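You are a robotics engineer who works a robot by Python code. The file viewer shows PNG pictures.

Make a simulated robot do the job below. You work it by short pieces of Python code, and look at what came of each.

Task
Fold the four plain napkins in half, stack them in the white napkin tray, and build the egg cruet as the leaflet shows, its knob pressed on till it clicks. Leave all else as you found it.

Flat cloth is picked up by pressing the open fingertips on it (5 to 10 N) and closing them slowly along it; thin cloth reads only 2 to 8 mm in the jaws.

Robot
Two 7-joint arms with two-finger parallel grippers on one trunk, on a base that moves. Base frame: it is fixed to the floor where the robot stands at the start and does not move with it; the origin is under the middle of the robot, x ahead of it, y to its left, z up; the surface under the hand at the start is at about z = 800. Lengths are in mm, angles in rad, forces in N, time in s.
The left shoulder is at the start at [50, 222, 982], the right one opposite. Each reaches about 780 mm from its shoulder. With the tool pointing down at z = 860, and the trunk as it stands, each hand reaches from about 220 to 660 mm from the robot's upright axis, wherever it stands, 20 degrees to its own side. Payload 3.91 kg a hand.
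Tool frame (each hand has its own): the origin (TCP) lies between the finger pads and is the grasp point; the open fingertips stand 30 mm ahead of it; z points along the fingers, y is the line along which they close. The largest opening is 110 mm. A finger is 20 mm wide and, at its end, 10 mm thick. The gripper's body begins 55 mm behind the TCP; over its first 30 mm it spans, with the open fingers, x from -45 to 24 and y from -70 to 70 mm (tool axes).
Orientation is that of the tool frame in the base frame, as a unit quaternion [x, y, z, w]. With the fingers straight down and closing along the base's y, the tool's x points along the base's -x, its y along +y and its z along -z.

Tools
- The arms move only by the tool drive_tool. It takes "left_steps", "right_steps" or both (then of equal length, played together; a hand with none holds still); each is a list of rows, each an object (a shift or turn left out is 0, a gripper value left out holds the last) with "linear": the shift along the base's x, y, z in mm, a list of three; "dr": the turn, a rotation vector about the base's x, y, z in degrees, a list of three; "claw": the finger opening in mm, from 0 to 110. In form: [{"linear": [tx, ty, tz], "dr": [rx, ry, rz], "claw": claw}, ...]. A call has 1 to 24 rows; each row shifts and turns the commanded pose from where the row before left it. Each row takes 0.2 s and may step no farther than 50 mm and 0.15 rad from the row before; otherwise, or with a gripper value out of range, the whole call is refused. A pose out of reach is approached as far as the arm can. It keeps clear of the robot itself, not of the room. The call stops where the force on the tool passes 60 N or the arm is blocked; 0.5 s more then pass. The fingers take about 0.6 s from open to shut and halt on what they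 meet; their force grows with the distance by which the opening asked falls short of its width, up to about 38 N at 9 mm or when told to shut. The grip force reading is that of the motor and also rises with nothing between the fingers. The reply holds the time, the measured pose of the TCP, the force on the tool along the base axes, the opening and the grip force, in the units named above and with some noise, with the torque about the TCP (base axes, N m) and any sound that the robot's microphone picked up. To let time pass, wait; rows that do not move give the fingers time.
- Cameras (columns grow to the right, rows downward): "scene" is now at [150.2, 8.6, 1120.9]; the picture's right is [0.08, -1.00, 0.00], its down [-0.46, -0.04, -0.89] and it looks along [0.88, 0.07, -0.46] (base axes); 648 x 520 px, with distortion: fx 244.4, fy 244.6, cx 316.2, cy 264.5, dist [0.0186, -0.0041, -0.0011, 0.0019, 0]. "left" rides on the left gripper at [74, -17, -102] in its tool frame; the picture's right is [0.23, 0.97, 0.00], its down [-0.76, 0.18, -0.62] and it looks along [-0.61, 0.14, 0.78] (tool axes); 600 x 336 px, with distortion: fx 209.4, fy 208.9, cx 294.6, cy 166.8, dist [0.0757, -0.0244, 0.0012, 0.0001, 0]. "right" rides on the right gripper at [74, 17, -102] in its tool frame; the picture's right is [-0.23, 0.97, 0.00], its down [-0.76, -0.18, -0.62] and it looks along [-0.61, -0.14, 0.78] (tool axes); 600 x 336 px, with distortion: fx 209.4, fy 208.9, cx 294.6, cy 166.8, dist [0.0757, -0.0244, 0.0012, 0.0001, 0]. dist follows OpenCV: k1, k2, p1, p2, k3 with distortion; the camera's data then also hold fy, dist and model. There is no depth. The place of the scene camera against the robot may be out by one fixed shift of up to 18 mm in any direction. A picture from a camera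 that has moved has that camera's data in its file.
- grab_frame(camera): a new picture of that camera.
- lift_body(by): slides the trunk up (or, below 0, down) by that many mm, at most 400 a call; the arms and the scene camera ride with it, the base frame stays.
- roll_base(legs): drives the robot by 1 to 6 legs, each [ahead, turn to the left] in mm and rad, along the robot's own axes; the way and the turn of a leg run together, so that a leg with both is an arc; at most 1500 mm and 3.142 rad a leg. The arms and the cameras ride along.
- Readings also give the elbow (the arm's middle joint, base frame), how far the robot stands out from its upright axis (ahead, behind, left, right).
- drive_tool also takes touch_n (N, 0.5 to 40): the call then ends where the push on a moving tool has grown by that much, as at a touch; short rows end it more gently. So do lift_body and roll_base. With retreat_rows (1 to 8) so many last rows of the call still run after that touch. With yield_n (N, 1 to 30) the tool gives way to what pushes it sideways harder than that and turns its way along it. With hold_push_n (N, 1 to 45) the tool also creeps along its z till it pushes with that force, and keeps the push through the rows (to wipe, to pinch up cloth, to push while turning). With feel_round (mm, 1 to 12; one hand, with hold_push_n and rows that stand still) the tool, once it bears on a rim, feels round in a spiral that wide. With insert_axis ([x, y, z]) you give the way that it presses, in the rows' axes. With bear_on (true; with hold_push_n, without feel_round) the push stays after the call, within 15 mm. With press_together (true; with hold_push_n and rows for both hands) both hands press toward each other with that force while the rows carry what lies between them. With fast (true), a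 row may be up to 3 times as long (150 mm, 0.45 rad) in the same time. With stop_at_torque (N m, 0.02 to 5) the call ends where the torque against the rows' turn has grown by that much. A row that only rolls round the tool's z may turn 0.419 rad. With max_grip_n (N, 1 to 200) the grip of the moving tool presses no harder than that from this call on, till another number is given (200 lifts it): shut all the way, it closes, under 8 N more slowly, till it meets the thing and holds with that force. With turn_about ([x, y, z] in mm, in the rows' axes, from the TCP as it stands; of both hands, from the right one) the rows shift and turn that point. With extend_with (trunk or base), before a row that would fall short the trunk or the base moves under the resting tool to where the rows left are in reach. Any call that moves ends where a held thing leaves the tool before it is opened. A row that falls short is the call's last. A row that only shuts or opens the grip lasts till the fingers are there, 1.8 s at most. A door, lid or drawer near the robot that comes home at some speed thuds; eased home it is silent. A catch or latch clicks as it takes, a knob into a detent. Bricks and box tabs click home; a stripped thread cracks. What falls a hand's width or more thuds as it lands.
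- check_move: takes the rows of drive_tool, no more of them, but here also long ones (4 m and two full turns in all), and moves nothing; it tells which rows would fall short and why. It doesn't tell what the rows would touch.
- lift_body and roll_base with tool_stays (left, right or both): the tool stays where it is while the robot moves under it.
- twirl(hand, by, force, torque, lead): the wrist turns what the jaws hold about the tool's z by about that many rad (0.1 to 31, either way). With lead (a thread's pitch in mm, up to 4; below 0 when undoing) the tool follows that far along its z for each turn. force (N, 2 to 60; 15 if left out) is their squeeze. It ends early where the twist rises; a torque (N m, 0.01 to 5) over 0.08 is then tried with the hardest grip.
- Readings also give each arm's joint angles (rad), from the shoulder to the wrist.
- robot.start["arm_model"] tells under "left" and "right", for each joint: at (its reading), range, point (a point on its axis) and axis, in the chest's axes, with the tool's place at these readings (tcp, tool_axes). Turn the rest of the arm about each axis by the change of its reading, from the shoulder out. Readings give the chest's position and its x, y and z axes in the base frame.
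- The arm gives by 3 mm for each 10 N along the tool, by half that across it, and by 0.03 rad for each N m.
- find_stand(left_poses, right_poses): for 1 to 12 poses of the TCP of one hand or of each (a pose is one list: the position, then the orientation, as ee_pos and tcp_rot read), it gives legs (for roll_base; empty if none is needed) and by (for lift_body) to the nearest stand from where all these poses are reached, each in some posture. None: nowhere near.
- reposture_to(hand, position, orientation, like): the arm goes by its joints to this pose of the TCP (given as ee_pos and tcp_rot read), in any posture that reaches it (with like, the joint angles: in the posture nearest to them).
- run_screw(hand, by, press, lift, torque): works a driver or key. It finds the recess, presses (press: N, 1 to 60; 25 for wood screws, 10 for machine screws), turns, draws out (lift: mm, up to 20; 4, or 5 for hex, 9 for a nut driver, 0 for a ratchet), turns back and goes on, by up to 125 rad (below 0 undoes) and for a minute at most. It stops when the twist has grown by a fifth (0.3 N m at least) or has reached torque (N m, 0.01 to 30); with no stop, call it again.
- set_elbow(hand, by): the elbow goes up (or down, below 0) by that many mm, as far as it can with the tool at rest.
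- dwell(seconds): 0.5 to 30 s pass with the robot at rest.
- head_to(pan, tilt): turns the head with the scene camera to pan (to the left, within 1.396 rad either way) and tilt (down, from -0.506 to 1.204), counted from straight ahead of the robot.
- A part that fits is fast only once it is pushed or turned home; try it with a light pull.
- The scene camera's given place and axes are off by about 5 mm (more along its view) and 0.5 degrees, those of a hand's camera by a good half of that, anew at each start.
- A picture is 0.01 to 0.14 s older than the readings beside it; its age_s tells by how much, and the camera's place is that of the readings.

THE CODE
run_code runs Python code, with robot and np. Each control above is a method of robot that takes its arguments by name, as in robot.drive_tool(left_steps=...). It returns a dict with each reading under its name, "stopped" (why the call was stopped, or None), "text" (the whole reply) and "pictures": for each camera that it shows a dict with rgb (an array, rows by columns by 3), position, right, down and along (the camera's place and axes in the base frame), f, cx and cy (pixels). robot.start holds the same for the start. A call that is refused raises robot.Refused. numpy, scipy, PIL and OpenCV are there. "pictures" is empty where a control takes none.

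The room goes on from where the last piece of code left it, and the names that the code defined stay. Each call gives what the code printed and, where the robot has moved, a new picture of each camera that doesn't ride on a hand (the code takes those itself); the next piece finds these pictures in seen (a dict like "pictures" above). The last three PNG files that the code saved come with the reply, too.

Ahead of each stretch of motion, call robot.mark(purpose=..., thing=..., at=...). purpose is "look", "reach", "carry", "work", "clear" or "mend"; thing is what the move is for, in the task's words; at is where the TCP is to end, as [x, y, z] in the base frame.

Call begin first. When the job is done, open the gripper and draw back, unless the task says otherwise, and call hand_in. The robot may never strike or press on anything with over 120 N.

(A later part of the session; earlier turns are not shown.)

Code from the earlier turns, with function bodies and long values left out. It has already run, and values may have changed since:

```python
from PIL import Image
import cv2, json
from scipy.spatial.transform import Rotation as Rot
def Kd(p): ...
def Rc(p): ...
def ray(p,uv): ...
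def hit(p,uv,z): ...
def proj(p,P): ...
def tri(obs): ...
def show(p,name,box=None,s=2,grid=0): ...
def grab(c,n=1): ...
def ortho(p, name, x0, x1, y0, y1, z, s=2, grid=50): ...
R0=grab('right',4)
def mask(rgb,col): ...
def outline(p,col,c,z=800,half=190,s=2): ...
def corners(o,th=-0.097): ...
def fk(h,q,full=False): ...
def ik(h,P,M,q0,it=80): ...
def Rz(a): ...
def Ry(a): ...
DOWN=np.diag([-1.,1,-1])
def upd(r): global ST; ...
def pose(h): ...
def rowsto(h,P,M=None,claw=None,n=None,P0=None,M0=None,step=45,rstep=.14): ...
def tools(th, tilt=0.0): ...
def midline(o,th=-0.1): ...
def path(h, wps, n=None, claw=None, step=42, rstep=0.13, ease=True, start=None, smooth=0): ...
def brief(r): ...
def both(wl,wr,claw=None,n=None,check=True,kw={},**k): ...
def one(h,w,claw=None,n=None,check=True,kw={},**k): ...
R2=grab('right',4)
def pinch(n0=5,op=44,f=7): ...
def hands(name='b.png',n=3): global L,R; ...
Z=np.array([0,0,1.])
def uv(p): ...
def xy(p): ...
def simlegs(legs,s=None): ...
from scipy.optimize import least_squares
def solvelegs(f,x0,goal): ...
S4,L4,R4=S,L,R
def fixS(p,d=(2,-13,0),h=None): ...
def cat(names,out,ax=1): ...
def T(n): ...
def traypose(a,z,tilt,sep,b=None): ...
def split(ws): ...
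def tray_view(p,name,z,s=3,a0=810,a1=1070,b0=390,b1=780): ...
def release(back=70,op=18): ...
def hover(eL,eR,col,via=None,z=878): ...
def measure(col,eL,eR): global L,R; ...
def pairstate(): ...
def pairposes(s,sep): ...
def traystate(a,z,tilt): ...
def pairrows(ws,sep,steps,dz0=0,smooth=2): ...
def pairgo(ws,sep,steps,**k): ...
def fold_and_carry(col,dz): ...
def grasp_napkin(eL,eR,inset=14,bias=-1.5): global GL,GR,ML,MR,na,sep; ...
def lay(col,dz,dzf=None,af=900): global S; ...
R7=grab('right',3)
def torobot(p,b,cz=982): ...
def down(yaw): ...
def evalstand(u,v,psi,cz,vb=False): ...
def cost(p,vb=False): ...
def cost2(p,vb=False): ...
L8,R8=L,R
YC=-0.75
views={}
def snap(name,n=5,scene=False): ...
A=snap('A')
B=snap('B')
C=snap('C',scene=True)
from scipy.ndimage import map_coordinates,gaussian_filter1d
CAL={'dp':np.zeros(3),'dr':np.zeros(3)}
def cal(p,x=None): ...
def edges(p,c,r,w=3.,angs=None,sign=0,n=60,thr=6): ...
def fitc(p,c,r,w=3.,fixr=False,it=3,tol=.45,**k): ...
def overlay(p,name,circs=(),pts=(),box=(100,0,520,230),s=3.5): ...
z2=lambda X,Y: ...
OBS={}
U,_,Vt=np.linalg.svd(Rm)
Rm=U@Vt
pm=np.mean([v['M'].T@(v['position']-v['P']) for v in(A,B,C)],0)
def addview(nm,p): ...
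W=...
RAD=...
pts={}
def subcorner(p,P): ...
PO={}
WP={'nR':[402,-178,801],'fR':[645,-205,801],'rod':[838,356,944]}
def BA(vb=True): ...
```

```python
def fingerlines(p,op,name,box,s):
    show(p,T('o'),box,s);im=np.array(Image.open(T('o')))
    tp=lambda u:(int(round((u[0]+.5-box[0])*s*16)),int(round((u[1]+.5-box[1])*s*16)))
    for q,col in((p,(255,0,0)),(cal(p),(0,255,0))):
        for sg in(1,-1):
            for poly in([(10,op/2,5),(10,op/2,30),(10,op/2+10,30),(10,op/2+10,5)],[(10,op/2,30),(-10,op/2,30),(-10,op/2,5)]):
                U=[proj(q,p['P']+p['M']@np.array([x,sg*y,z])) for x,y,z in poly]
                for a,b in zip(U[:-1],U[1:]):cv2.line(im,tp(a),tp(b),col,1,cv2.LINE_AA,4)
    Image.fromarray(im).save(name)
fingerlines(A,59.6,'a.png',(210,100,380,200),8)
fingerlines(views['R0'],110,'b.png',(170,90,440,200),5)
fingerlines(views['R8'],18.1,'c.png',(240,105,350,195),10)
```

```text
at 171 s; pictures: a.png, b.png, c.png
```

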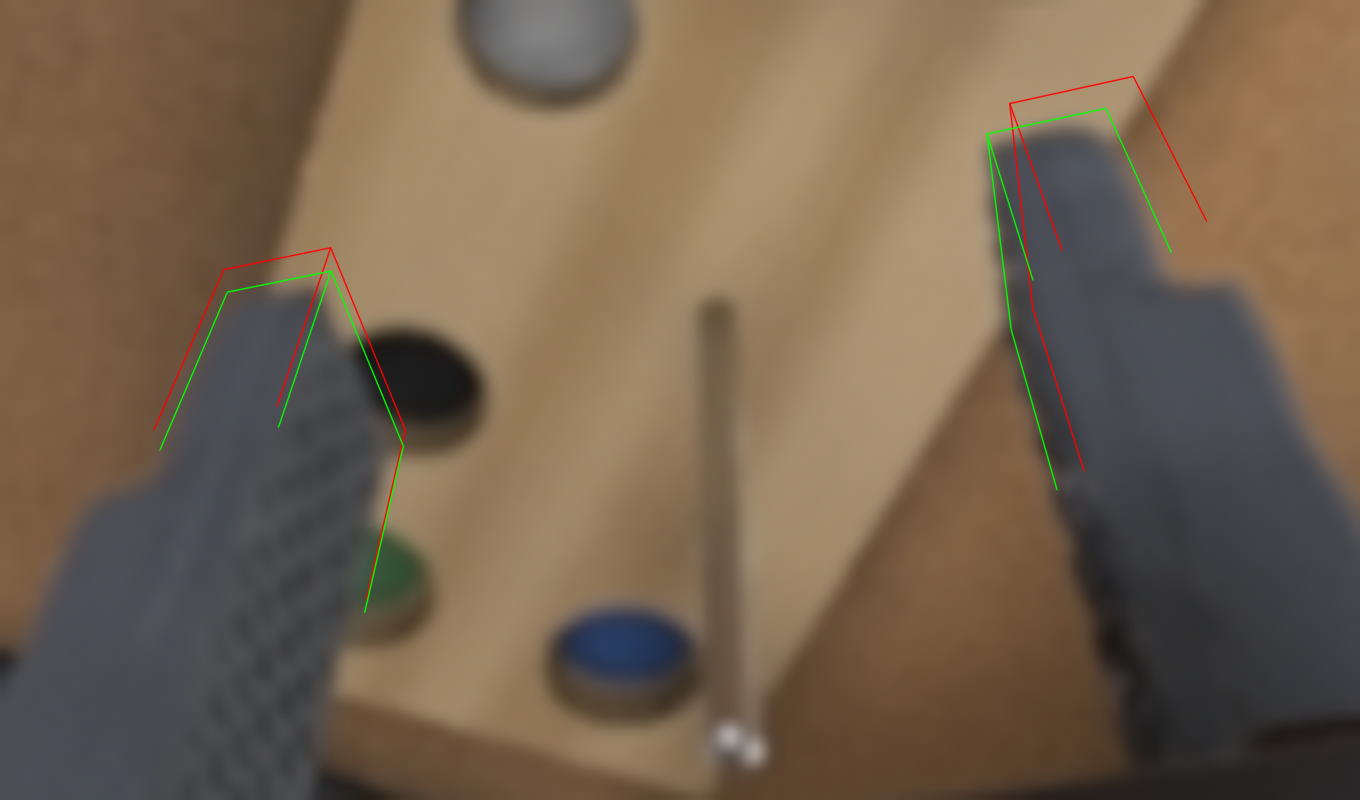

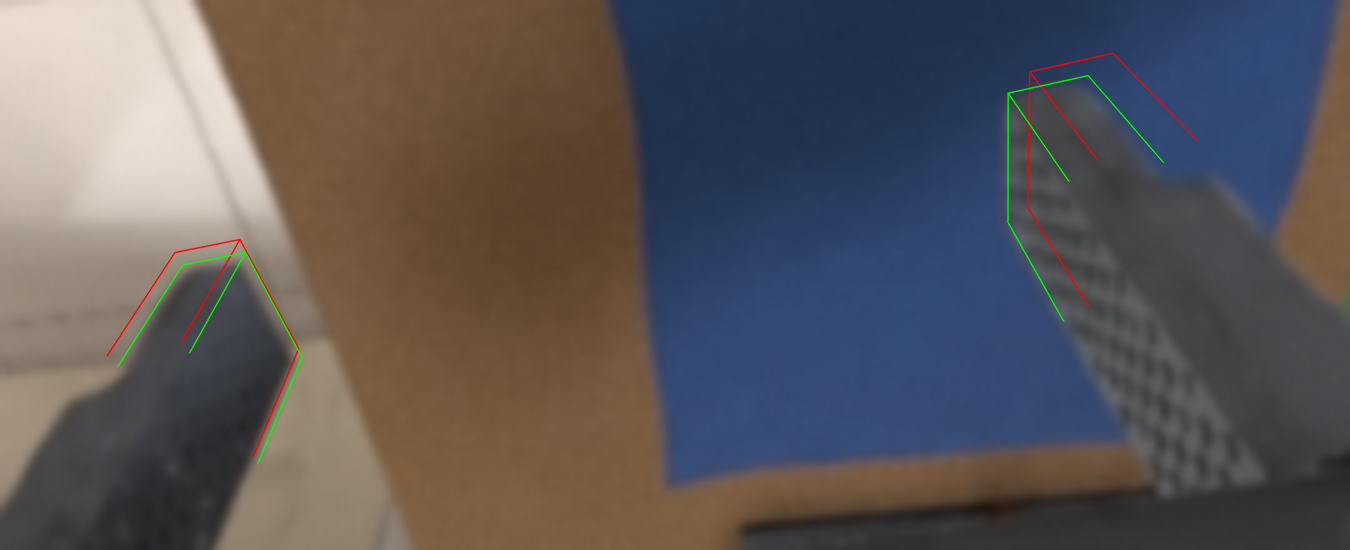

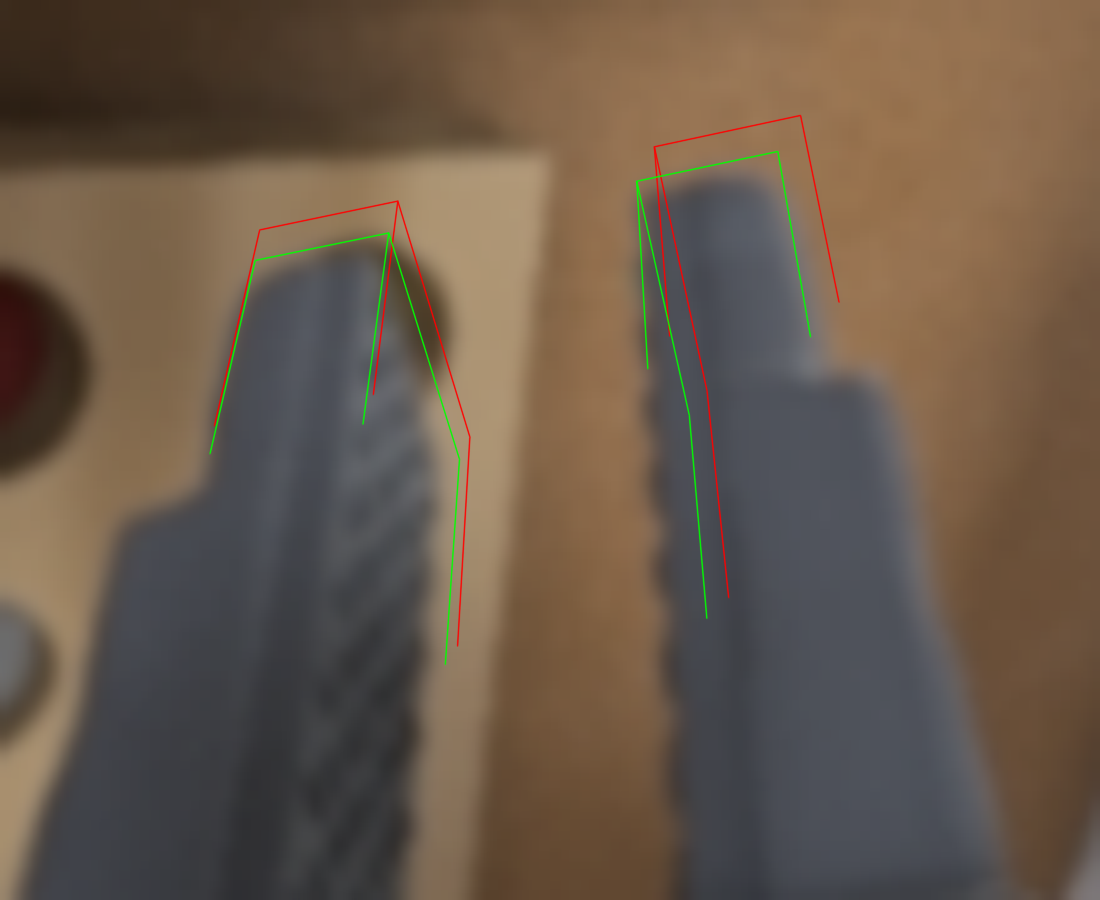

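```python
CMD={'P':np.array([822.0,64.8,934.6]),'M':down(YC)}
def short(r):
    upd(r);P,M=pose('right')
    print('t',r['time'],'stopped:',r['stopped'],'| P',P,'err',(P-CMD['P']).round(1),'z-axis',M[:,2].round(3),'F',r['right_ft_force'],'T',r['right_torque'],'open',r['right_opening'],'grip',r['right_grasp_force'])
    known=('time','left_','right_','trunk travel','robot x','stands out','chest','head pan','right joints allow','left joints allow','stops so far')
    for l in r['text'].split('\n'):
        if l.strip() and not l.startswith(known):print('  >>',l)
    return r
def run(rows,check=True,**kw):
    if check:
        c=robot.check_move(right_steps=rows)['text']
        if 'every row is in reach' not in c: print(c);raise RuntimeError('reach')
    r=robot.drive_tool(right_steps=rows,**kw);upd(r)
    if r['stopped']: CMD['P'],CMD['M']=pose('right')
    else:
        for x in rows:
            CMD['P']=CMD['P']+np.array(x.get('linear',[0,0,0]));CMD['M']=Rot.from_rotvec(np.radians(x.get('dr',[0,0,0]))).as_matrix()@CMD['M']
    return short(r)
def rws(wps,start=None,**k): return path('right',wps,start=start or (CMD['P'],CMD['M']),**k)
def go(wps,kw={},**k): return run(rws(wps,**k),**kw)
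def grip(n): return run([{'linear':[0,0,0],'claw':0}],check=False,max_grip_n=n)
c=W['c_blue']
go([((c[0],c[1],902),down(YC)),((c[0],c[1],871),None)],step=16,claw=61)
D=snap('D')
grip(12)
E_=snap('E')
robot.mark(purpose="carry",thing="blue egg cup",at=[857.8,265.3,880])
go([((c[0],c[1],945),None)],step=20)
F=snap('F',scene=True)
Image.fromarray(np.vstack([v['rgb'][40:220,180:420] for v in(D,E_)])).resize((960,1440),Image.BICUBIC).save('a.png');show(F,'b.png',(100,0,520,230),3.5);show(views['F_s'],'c.png',(340,160,540,330),6)
```

```text
t 172.3 stopped: None | P [831.1  61.5 871.5] err [-0.2  0.4  0.5] z-axis [-0. -0. -1.] F [-0.2, -0.7, 2.3] T [-0.01, -0.13, 0.01] open 59.6 grip 0.1
t 173.7 stopped: None | P [830.8  61.4 871.4] err [-0.5  0.3  0.4] z-axis [-0. -0. -1.] F [-0.2, -1.1, 2.3] T [0.1, -0.09, 0.01] open 46.2 grip 10.7
t 175.1 stopped: None | P [830.8  61.4 946. ] err [-0.5  0.3  1. ] z-axis [-0. -0. -1.] F [-0.8, -0.7, -1.3] T [0.2, -0.15, -0.05] open 46.2 grip 10.5
at 175 s; pictures: scene, a.png, b.png, c.png
```

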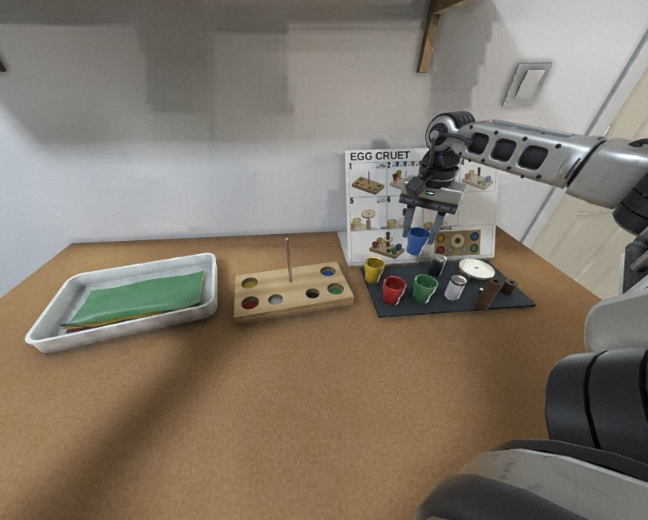

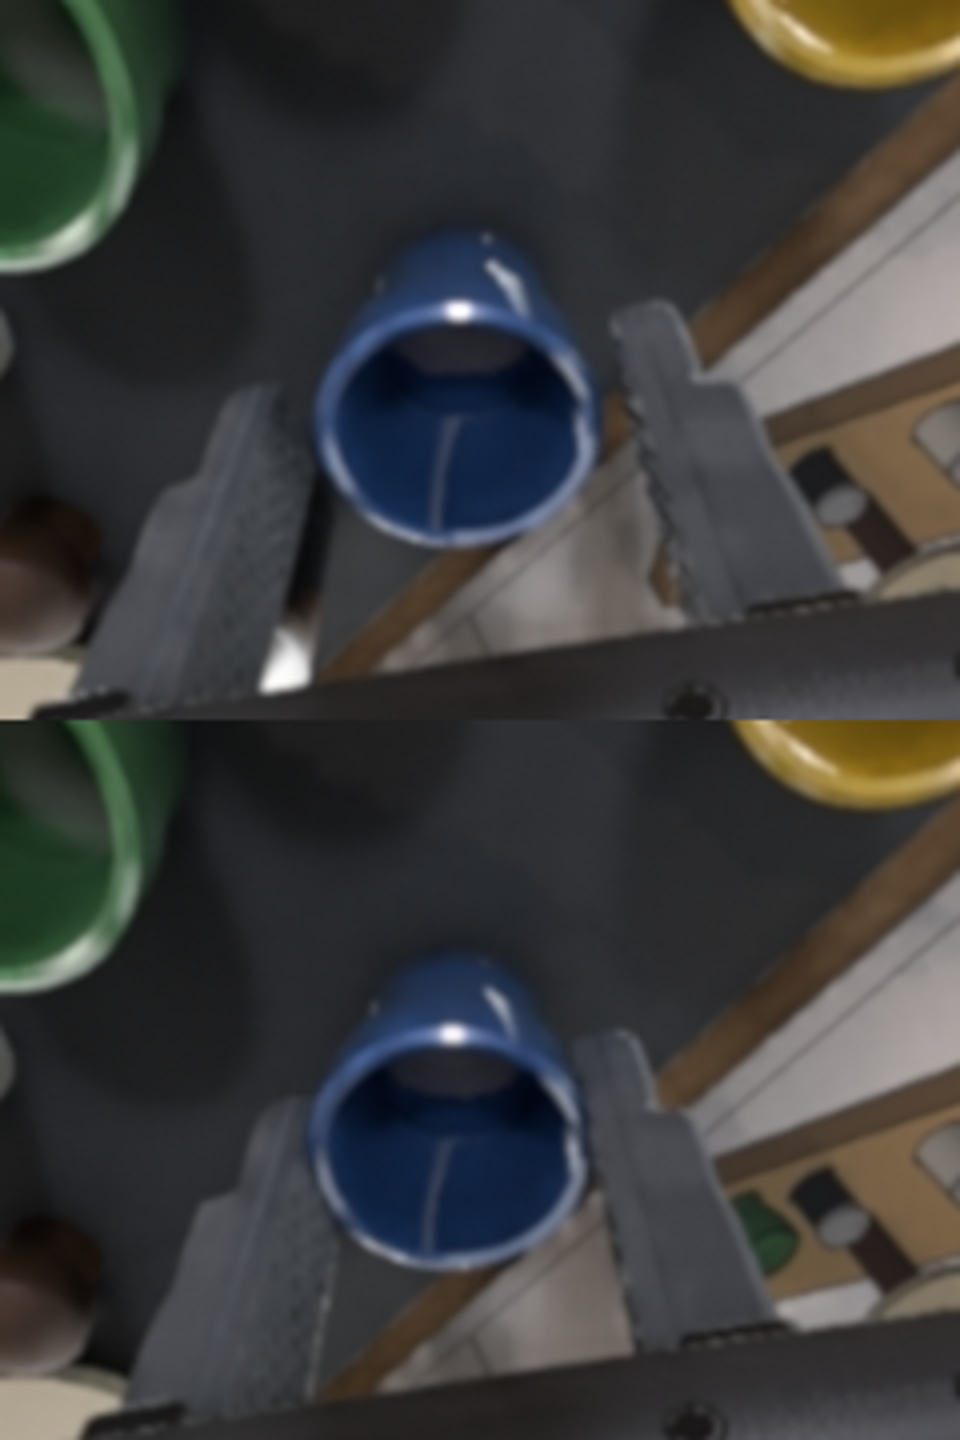

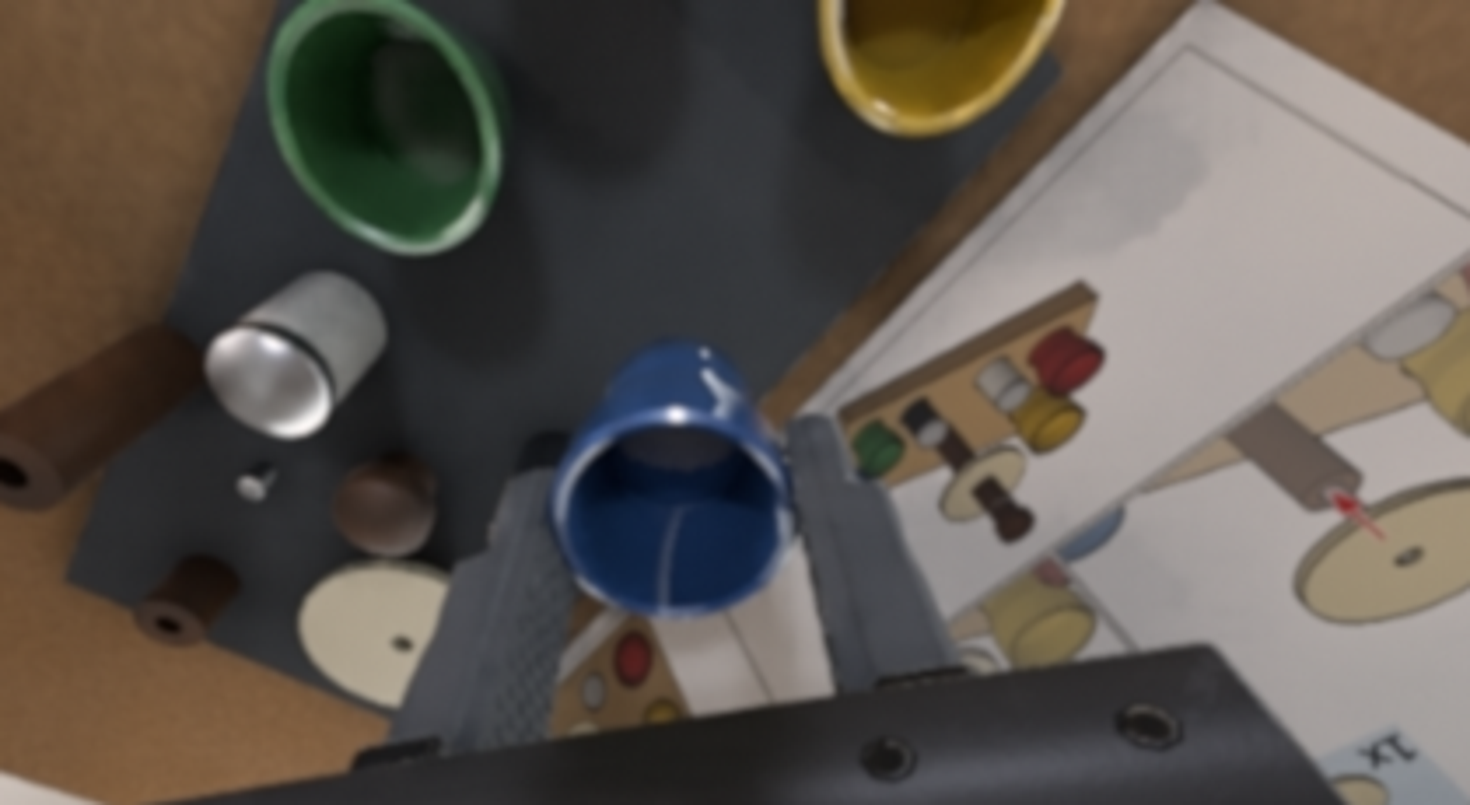

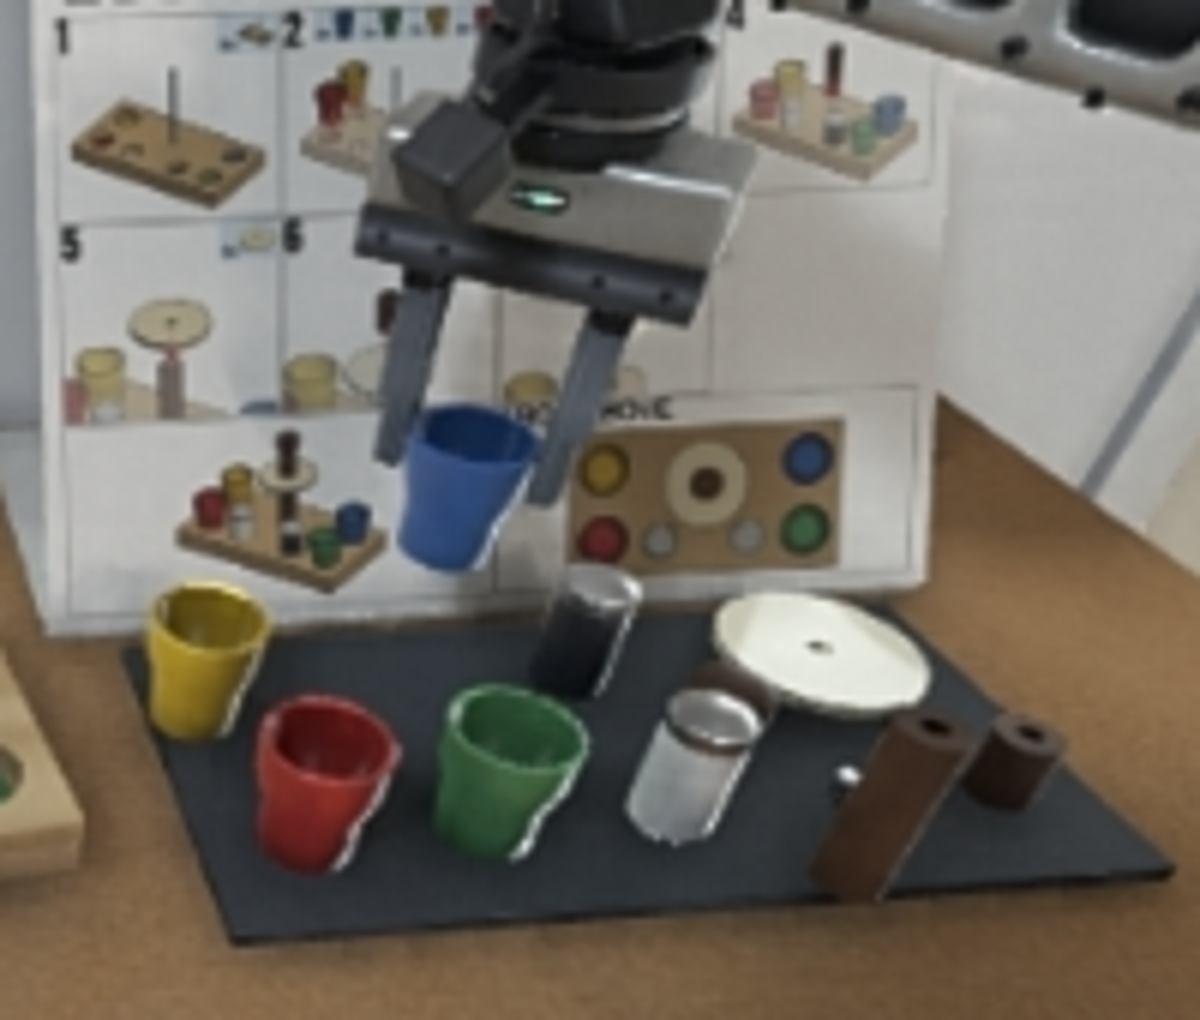

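```python
def intool(p):
    q=cal(p);M=p['M']@DOWN.T   # frame that is the world's when yaw is 0: x ahead (-tool x), y, z up; origin TCP
    o=dict(q);o['position']=M.T@(q['position']-p['P'])
    for k in('right','down','along'):o[k]=M.T@q[k]
    return o
def heldcup(p,zr,zb,name=None):
    t=intool(p);c,r,E,e=fitc(t,[0,0,zr],24.3,w=2.5,sign=-1,angs=np.radians(np.r_[-60:61:5,135:226:5]))
    c2,r2,E2,e2=fitc(t,[0,0,zb],17.4,w=2.5,angs=np.radians(np.r_[110:251:5]),thr=3,fixr=True)
    print('rim',c,round(r,2),len(E),round(e,2),'| foot',c2,r2,len(E2),round(e2,2))
    if name:overlay(t,name,circs=[(c,r),(c2,r2)],pts=list(E)+list(E2),box=(230,70,360,190),s=8)
    return c,c2
heldcup(E_,856.7-871.4,806-871.4);heldcup(F,856.7-871.4,806-871.4,'a.png')
c,r,E,e=fitc(cal(D),W['c_blue'],24.3,sign=-1);print('before grasp',c,r,e)
s=W['s_blue']
go([((845,170,948),None),((s[0]-2,s[1]-25,930),None),((s[0],s[1],906),None)],step=32,smooth=1)
G=snap('G',scene=True);heldcup(G,856.7-871.4,806-871.4)
overlay(cal(G),'b.png',circs=[(W[k],RAD[k]) for k in W if k[0]=='s']);show(views['G_s'],'c.png',(270,200,390,320),8)
```

```text
rim [  0.55  -2.12 -14.7 ] 24.48 33 0.24 | foot [  1.4   -1.23 -65.4 ] 17.4 17 0.23
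rim [  1.31  -0.52 -14.7 ] 25.22 15 0.14 | foot [  1.21  -1.03 -65.4 ] 17.4 23 0.25
before grasp [831.02  61.62 856.7 ] 24.142001155186584 0.16833120496833978
t 177.3 stopped: None | P [857.3 265.6 906.2] err [-0.5  0.3  0.2] z-axis [-0. -0. -1.] F [0.1, -0.8, 1.9] T [0.05, -0.13, 0.07] open 46.2 grip 10.7
rim [  0.96  -1.19 -14.7 ] 24.85 25 0.11 | foot [ -1.06  -0.2  -65.4 ] 17.4 24 0.14
at 177 s; pictures: scene, a.png, b.png, c.png
```

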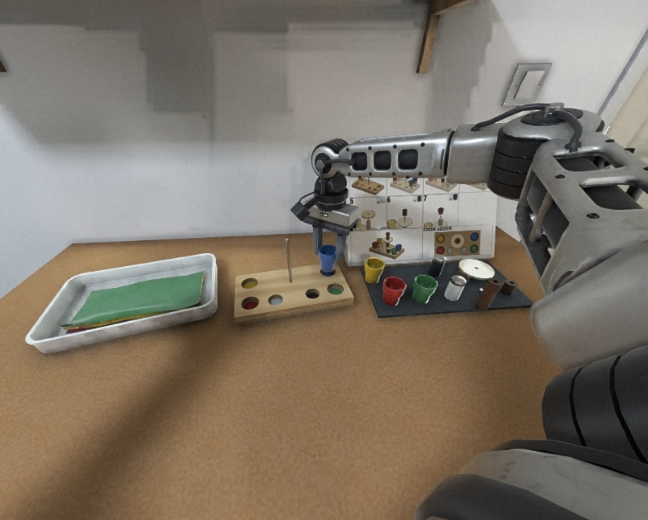

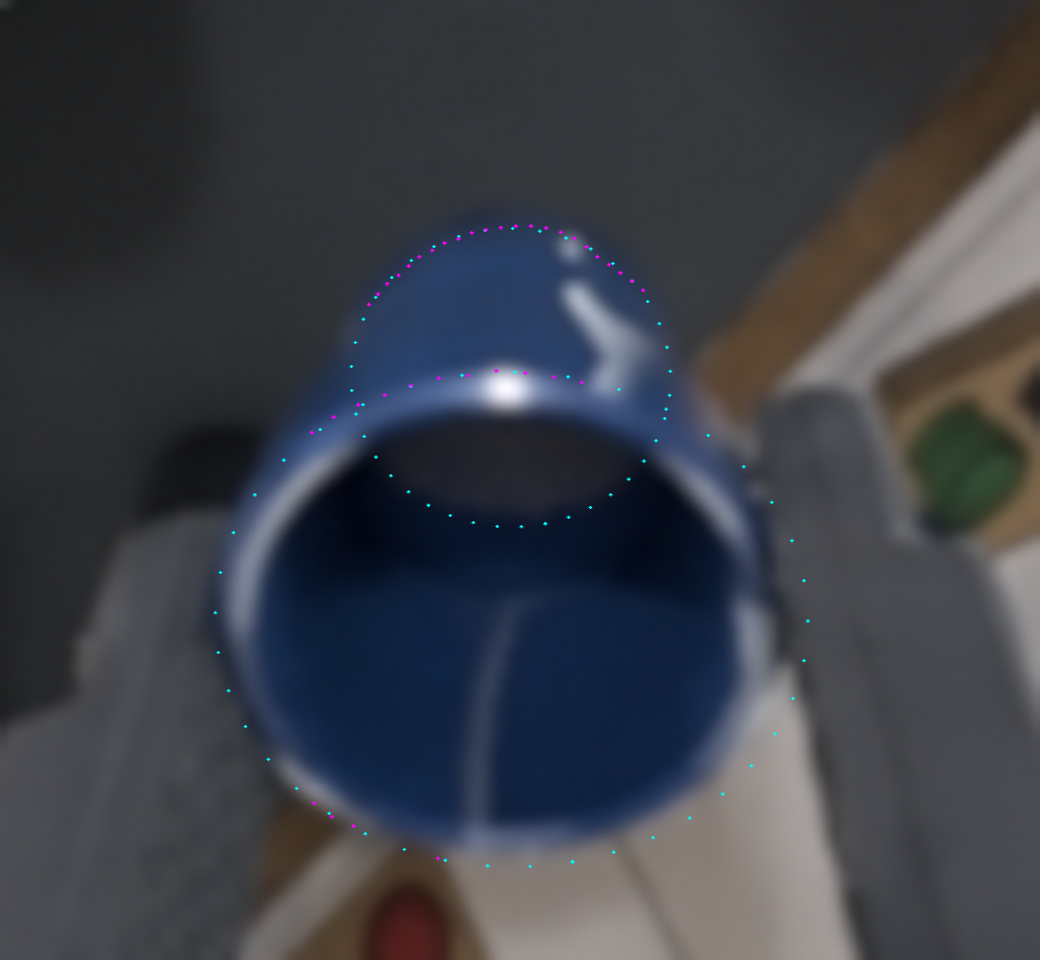

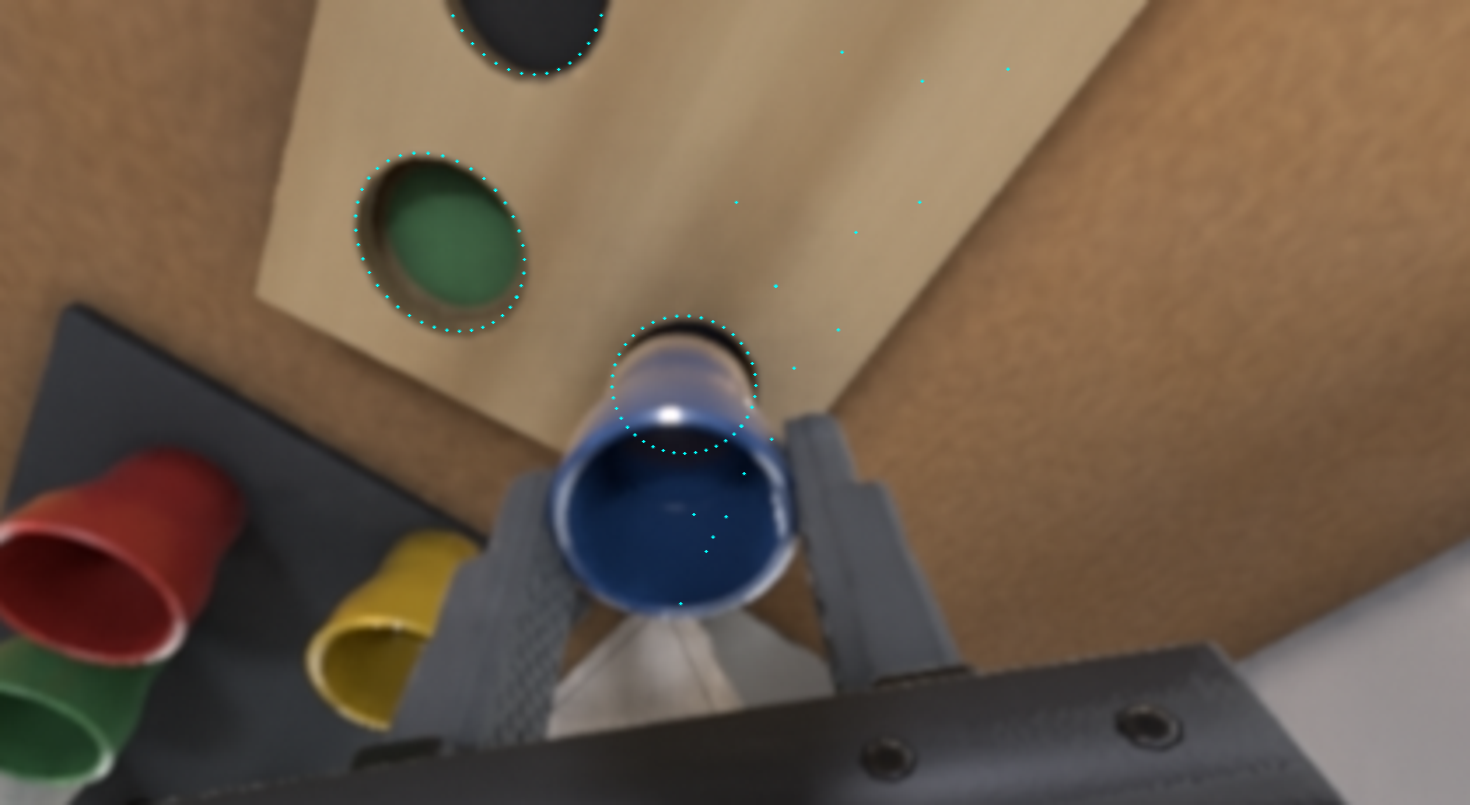

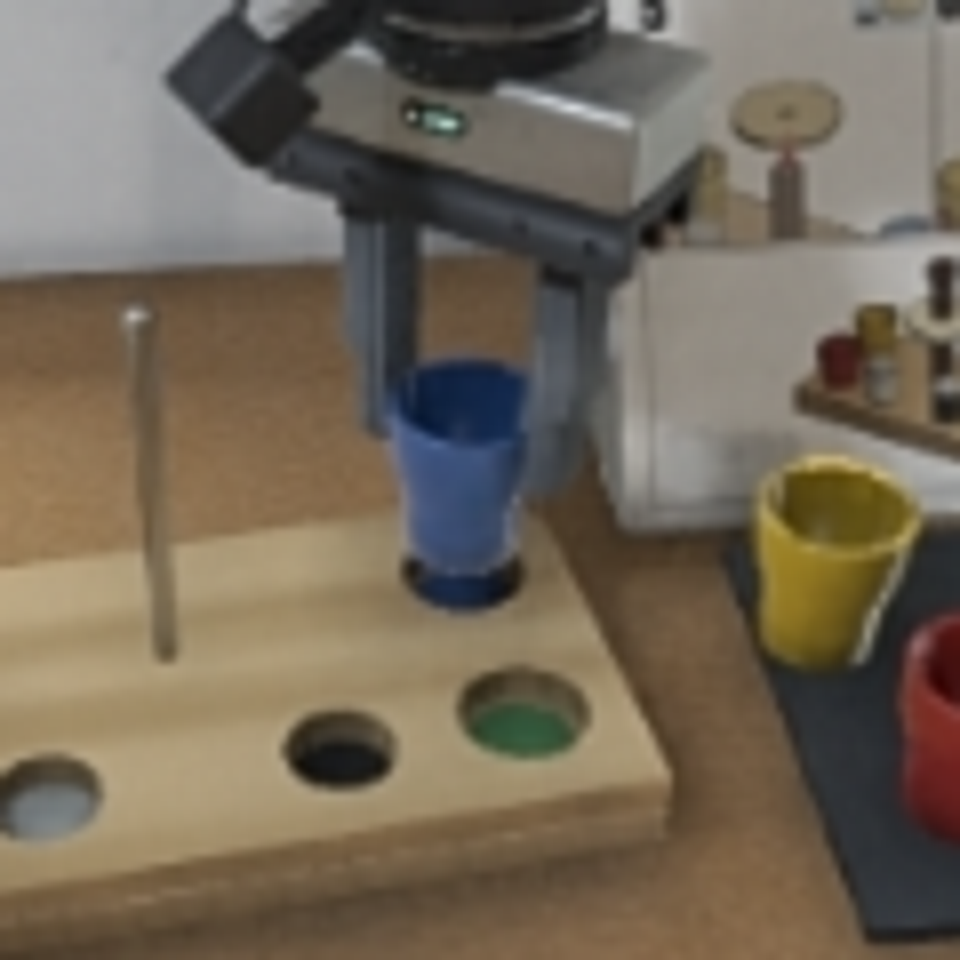

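```python
g=cal(G)
for k,an in(('s_green',None),('s_blue',np.radians(np.r_[120:241:5])+YC)):
    c,r,E,e=fitc(g,W[k],RAD[k],w=2.5,sign=1,angs=an,fixr=an is not None);print(k,c,r,len(E),e,'model',W[k]);OBS[('G',k)]=E
t=intool(G)
show(G,'a.png',(250,75,340,185),10)
c,r,E,e=fitc(t,[0,0,-65.4],17.4,w=2.5,sign=-1,angs=np.radians(np.r_[120:241:4]));print('foot free r',c,r,len(E),e)
E2=OBS[('G','s_blue')];overlay(t,'b.png',pts=list(E)+list(E2),box=(250,75,340,185),s=10)
X=hit(t,E2,W['s_blue'][2]-G['P'][2])[:,:2];s_=least_squares(lambda x:np.linalg.norm(X-x,axis=1)-18.8,[0,0]);print('socket in tool',s_.x)
c,r,E,e=fitc(cal(D),W['c_blue'],24.3,sign=-1);OBS[('D','c_blue')]=E
for k in('c_green','c_yellow'):
    c,r,E,e=fitc(cal(F),W[k],24.3,sign=-1);OBS[('F',k)]=E
for k in[('R7','c_red'),('R7','c_yellow'),('R7','c_green')]:OBS.pop(k,None)
BA()
```

```text
s_green [793.78 261.06 827.84] 19.087681494362073 60 0.1240105537849647 model [792.8  261.82 827.84]
s_blue [858.64 264.4  827.84] 18.80182338988529 20 0.1693776806462462 model [857.82 265.28 827.84]
foot free r [ -0.08  -0.44 -65.4 ] 18.29701531332399 31 0.14168516268213888
socket in tool [1.84 0.39]
dp [ 4.48  0.59 -2.83] [0.84 0.82 1.05] dr deg [-0.36 -0.18  0.17] [0.12 0.1  0.09]
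{'A': [0.38, 0.07, -0.15], 'B': [-0.02, -0.23, 0.63], 'C': [-0.26, -0.16, -0.0], 'D': [0.24, 0.33, -0.41], 'F': [-0.35, -0.12, -0.34], 'G': [0.48, 0.06, 0.3], 'R0': [-0.13, -0.11, -0.07], 'R2': [0.09, -0.14, -0.02], 'R4': [-0.03, 0.2, 0.35], 'R8': [-0.26, 0.12, -0.26]}
c_blue [831.22  60.54 854.67] 24.78
c_green [746.14  68.2  854.67] 24.78
c_red [752.28 137.37 854.67] 24.78
c_yellow [831.68 155.22 854.67] 24.78
s_blue [858.06 265.08 827.84] 18.86
s_green [793.05 262.07 827.84] 18.86
s_pepper [787.38 316.36 827.84] 15.84
s_red [783.98 454.93 827.84] 18.86
s_salt [783.52 400.49 827.84] 15.84
s_yellow [849.52 458.12 827.84] 18.86
{'nR': array([ 400.47, -176.84,  800.85]), 'fR': array([ 649.21, -206.32,  801.02]), 'rod': array([836.33, 359.97, 946.7 ])}
at 177 s; pictures: a.png, b.png
```

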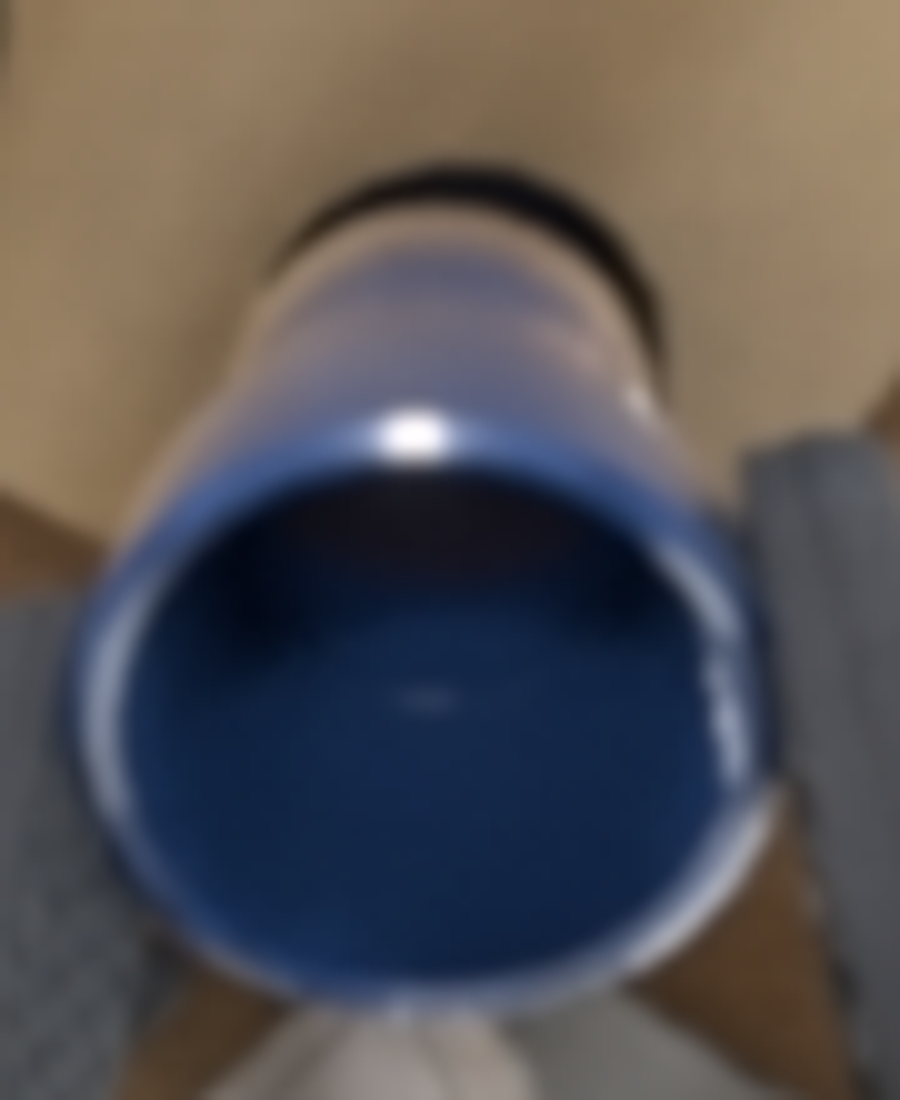

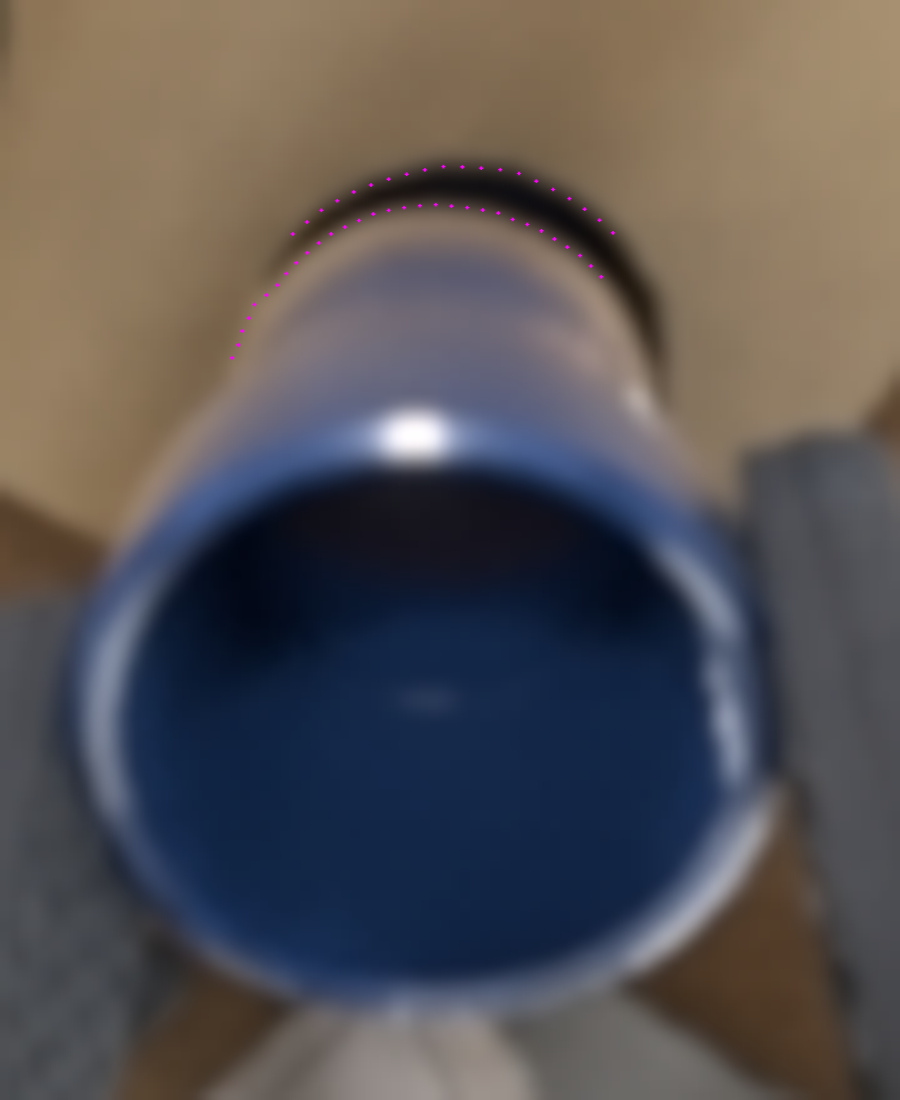

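```python
d=Rz(YC)@np.array([1.4,1.0,0]);P=CMD['P']+d
r=go([((P[0],P[1],899),None),((P[0],P[1],876),None)],step=5,ease=False,kw={'touch_n':6})
H=snap('H',scene=True);show(H,'a.png',(200,50,400,200),6);show(views['H_s'],'c.png',(270,200,390,320),8)
```

```text
t 179.6 stopped: stopped in row 7 (right hand): the force on the tool changed by as much as was asked; the commanded pose now lies on the row's line, as far along as the tool got | P [859.5 265.5 879.1] err [0. 0. 0.] z-axis [-0. -0. -1.] F [0.4, 0.8, 2.4] T [-0.2, -0.1, 0.12] open 46.2 grip 10.8
  >> stopped in row 7 (right hand): the force on the tool changed by as much as was asked; the commanded pose now lies on the row's line, as far along as the tool got
at 180 s; pictures: scene, a.png, c.png
```

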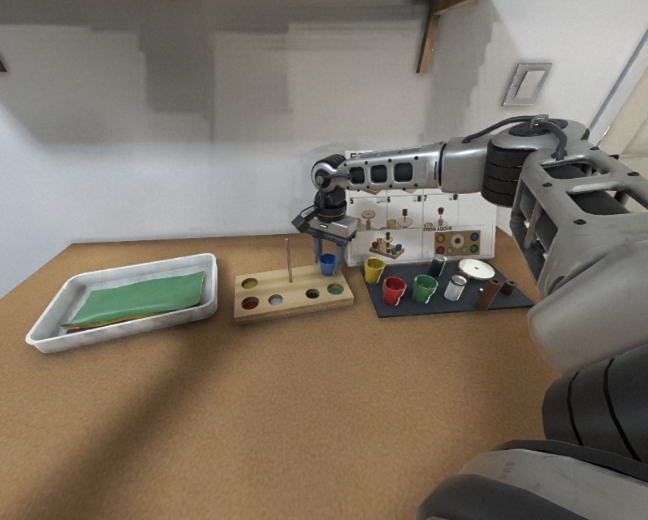

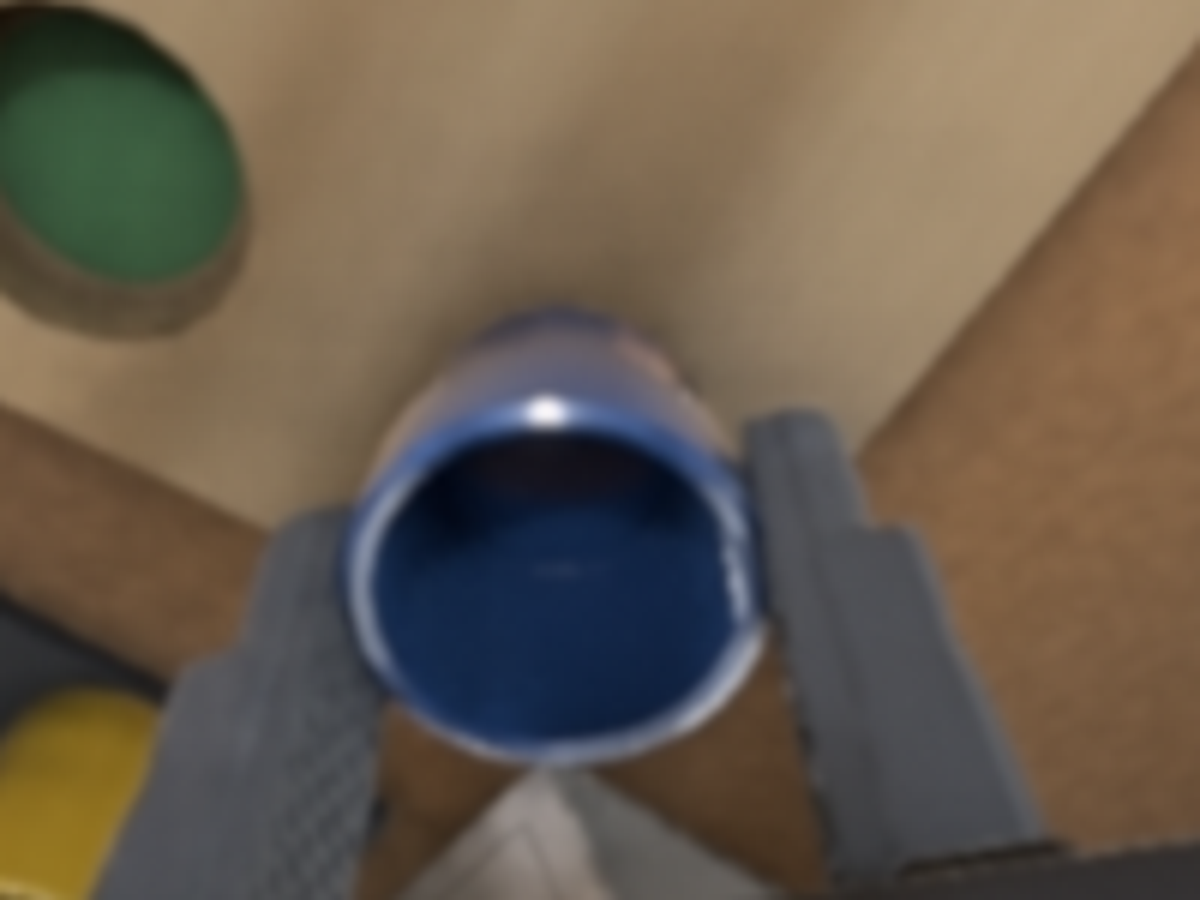

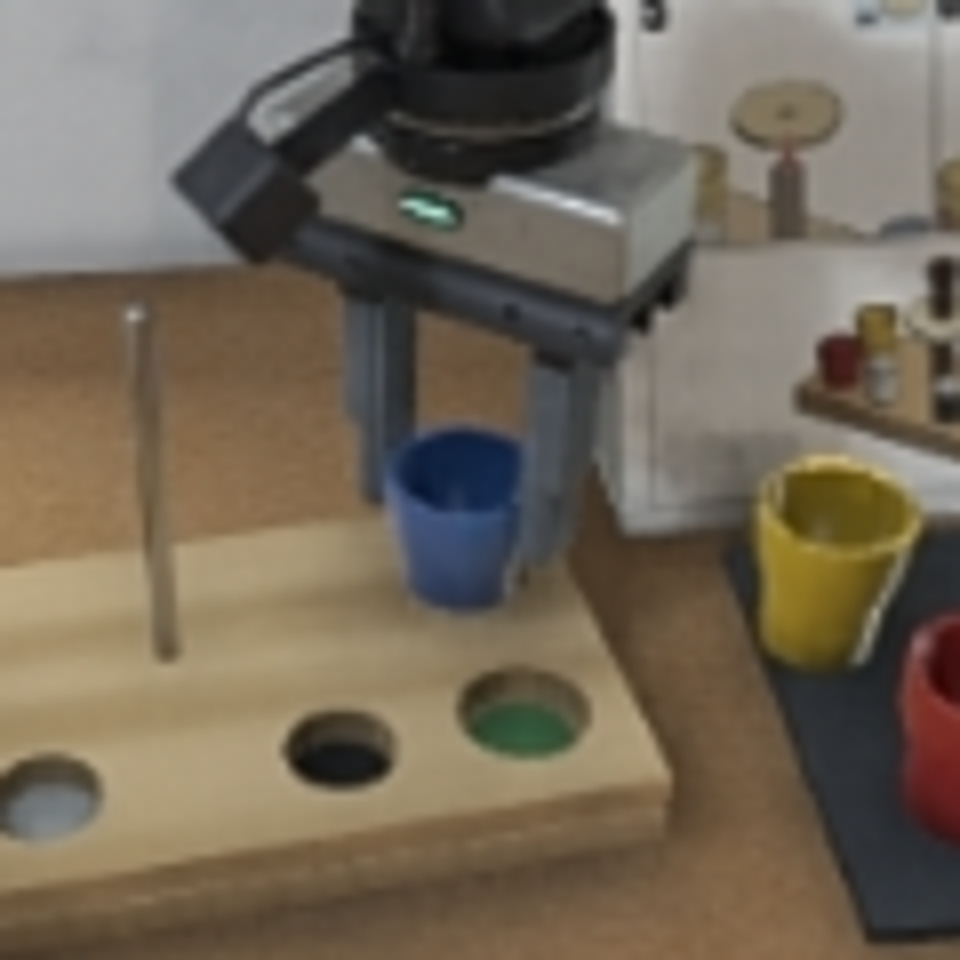

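```python
def letgo(op,up,thing,then=None,**k):
    P=CMD['P'].copy();robot.mark(purpose="clear",thing=thing,at=(P+Z*up).tolist())
    return run([{'linear':[0,0,0],'claw':op}]+rws([(P+Z*up,None)],step=18))
def pickcup(col,via=()):
    k='c_'+col;c=W[k]
    robot.mark(purpose="reach",thing=col+" egg cup",at=[c[0],c[1],871])
    go(list(via)+[((c[0],c[1],915),down(YC))],step=38,smooth=1,claw=61)
    p=snap('h_'+col);cc,r,E,e=fitc(cal(p),c,24.6,sign=-1);print('cup',cc,r,len(E),e,'model',c)
    assert np.linalg.norm(cc[:2]-c[:2])<3 and len(E)>30
    OBS[('h_'+col,k)]=E
    go([((cc[0],cc[1],903),None),((cc[0],cc[1],871),None)],step=16)
    r=grip(12);assert 44<r['right_opening']<49
    return cc
def alignin(p,k,zb,rfoot,name='b.png',yaw=None,sign=-1):
    t=intool(p);zs=W[k][2]-p['P'][2];M=p['M']@DOWN.T;s0=M.T@(W[k]-p['P'])
    an=np.radians(np.r_[124:237:4])
    cs,_,E1,e1=fitc(t,[s0[0],s0[1],zs],RAD[k],w=2,sign=1,angs=an,fixr=True)
    cf,_,E2,e2=fitc(t,[0,0,zb],rfoot,w=2,sign=sign,angs=an,fixr=True)
    print('socket',cs,len(E1),round(e1,2),'model',s0,'| foot',cf,len(E2),round(e2,2))
    overlay(t,name,pts=list(E1)+list(E2),box=(230,60,360,190),s=7);return cs,cf
print('ref',alignin(G,'s_blue',-65.4,18.0))
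letgo(61,42,'blue egg cup');I=snap('I')
cc=pickcup('green',via=[((800,170,925),None)])
s=W['s_green'];robot.mark(purpose="carry",thing="green egg cup",at=[s[0],s[1],879])
go([((cc[0],cc[1],935),None),((cc[0]+12,cc[1]+35,947),None),((s[0]-6,s[1]-55,945),None),((s[0]+.8,s[1]-6,925),None),((s[0]+1,s[1]+.2,906),None)],step=26,smooth=1)
p=snap('o_green',scene=True);alignin(p,'s_green',-65.4,18.0);show(views['o_green_s'],'c.png',(270,200,390,320),8);show(I,'a.png',(150,0,450,200),4)
```

```text
socket [  1.6    0.01 -78.36] 24 0.16 model [  0.94   0.49 -78.35] | foot [ -0.73  -0.77 -65.4 ] 29 0.14
ref (array([  1.6 ,   0.01, -78.36]), array([ -0.73,  -0.77, -65.4 ]))
t 181.2 stopped: None | P [859.3 265.5 921.1] err [-0.2  0.   0. ] z-axis [-0. -0. -1.] F [0.8, -0.7, -1.3] T [0.11, 0.11, 0.09] open 61.2 grip 0.1
t 183.2 stopped: None | P [745.5  67.9 914.7] err [-0.6 -0.3 -0.3] z-axis [ 0.  0. -1.] F [1.5, 1.1, 2.5] T [-0.02, 0.14, 0.06] open 61.2 grip 0.0
cup [747.95  68.64 854.67] 24.826878325742687 52 0.19202734800709037 model [746.14  68.2  854.67]
t 184.3 stopped: None | P [747.2  68.4 870.3] err [-0.8 -0.2 -0.7] z-axis [ 0.  0. -1.] F [1.0, -1.3, 2.2] T [0.17, 0.15, -0.03] open 61.2 grip 0.1
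t 185.7 stopped: None | P [747.3  68.4 870.4] err [-0.7 -0.2 -0.6] z-axis [ 0.  0. -1.] F [0.7, -1.3, 2.3] T [0.2, 0.12, -0.09] open 46.3 grip 10.6
t 188.6 stopped: None | P [793.  262.6 905.7] err [-1.1  0.3 -0.3] z-axis [ 0. -0. -1.] F [0.9, -0.2, 1.2] T [0.08, 0.01, 0.16] open 46.2 grip 10.8
socket [  0.74  -1.32 -77.86] 27 0.11 model [  0.26  -0.41 -77.86] | foot [ -0.84  -1.35 -65.4 ] 29 0.1
at 189 s; pictures: scene, b.png, c.png, a.png
```

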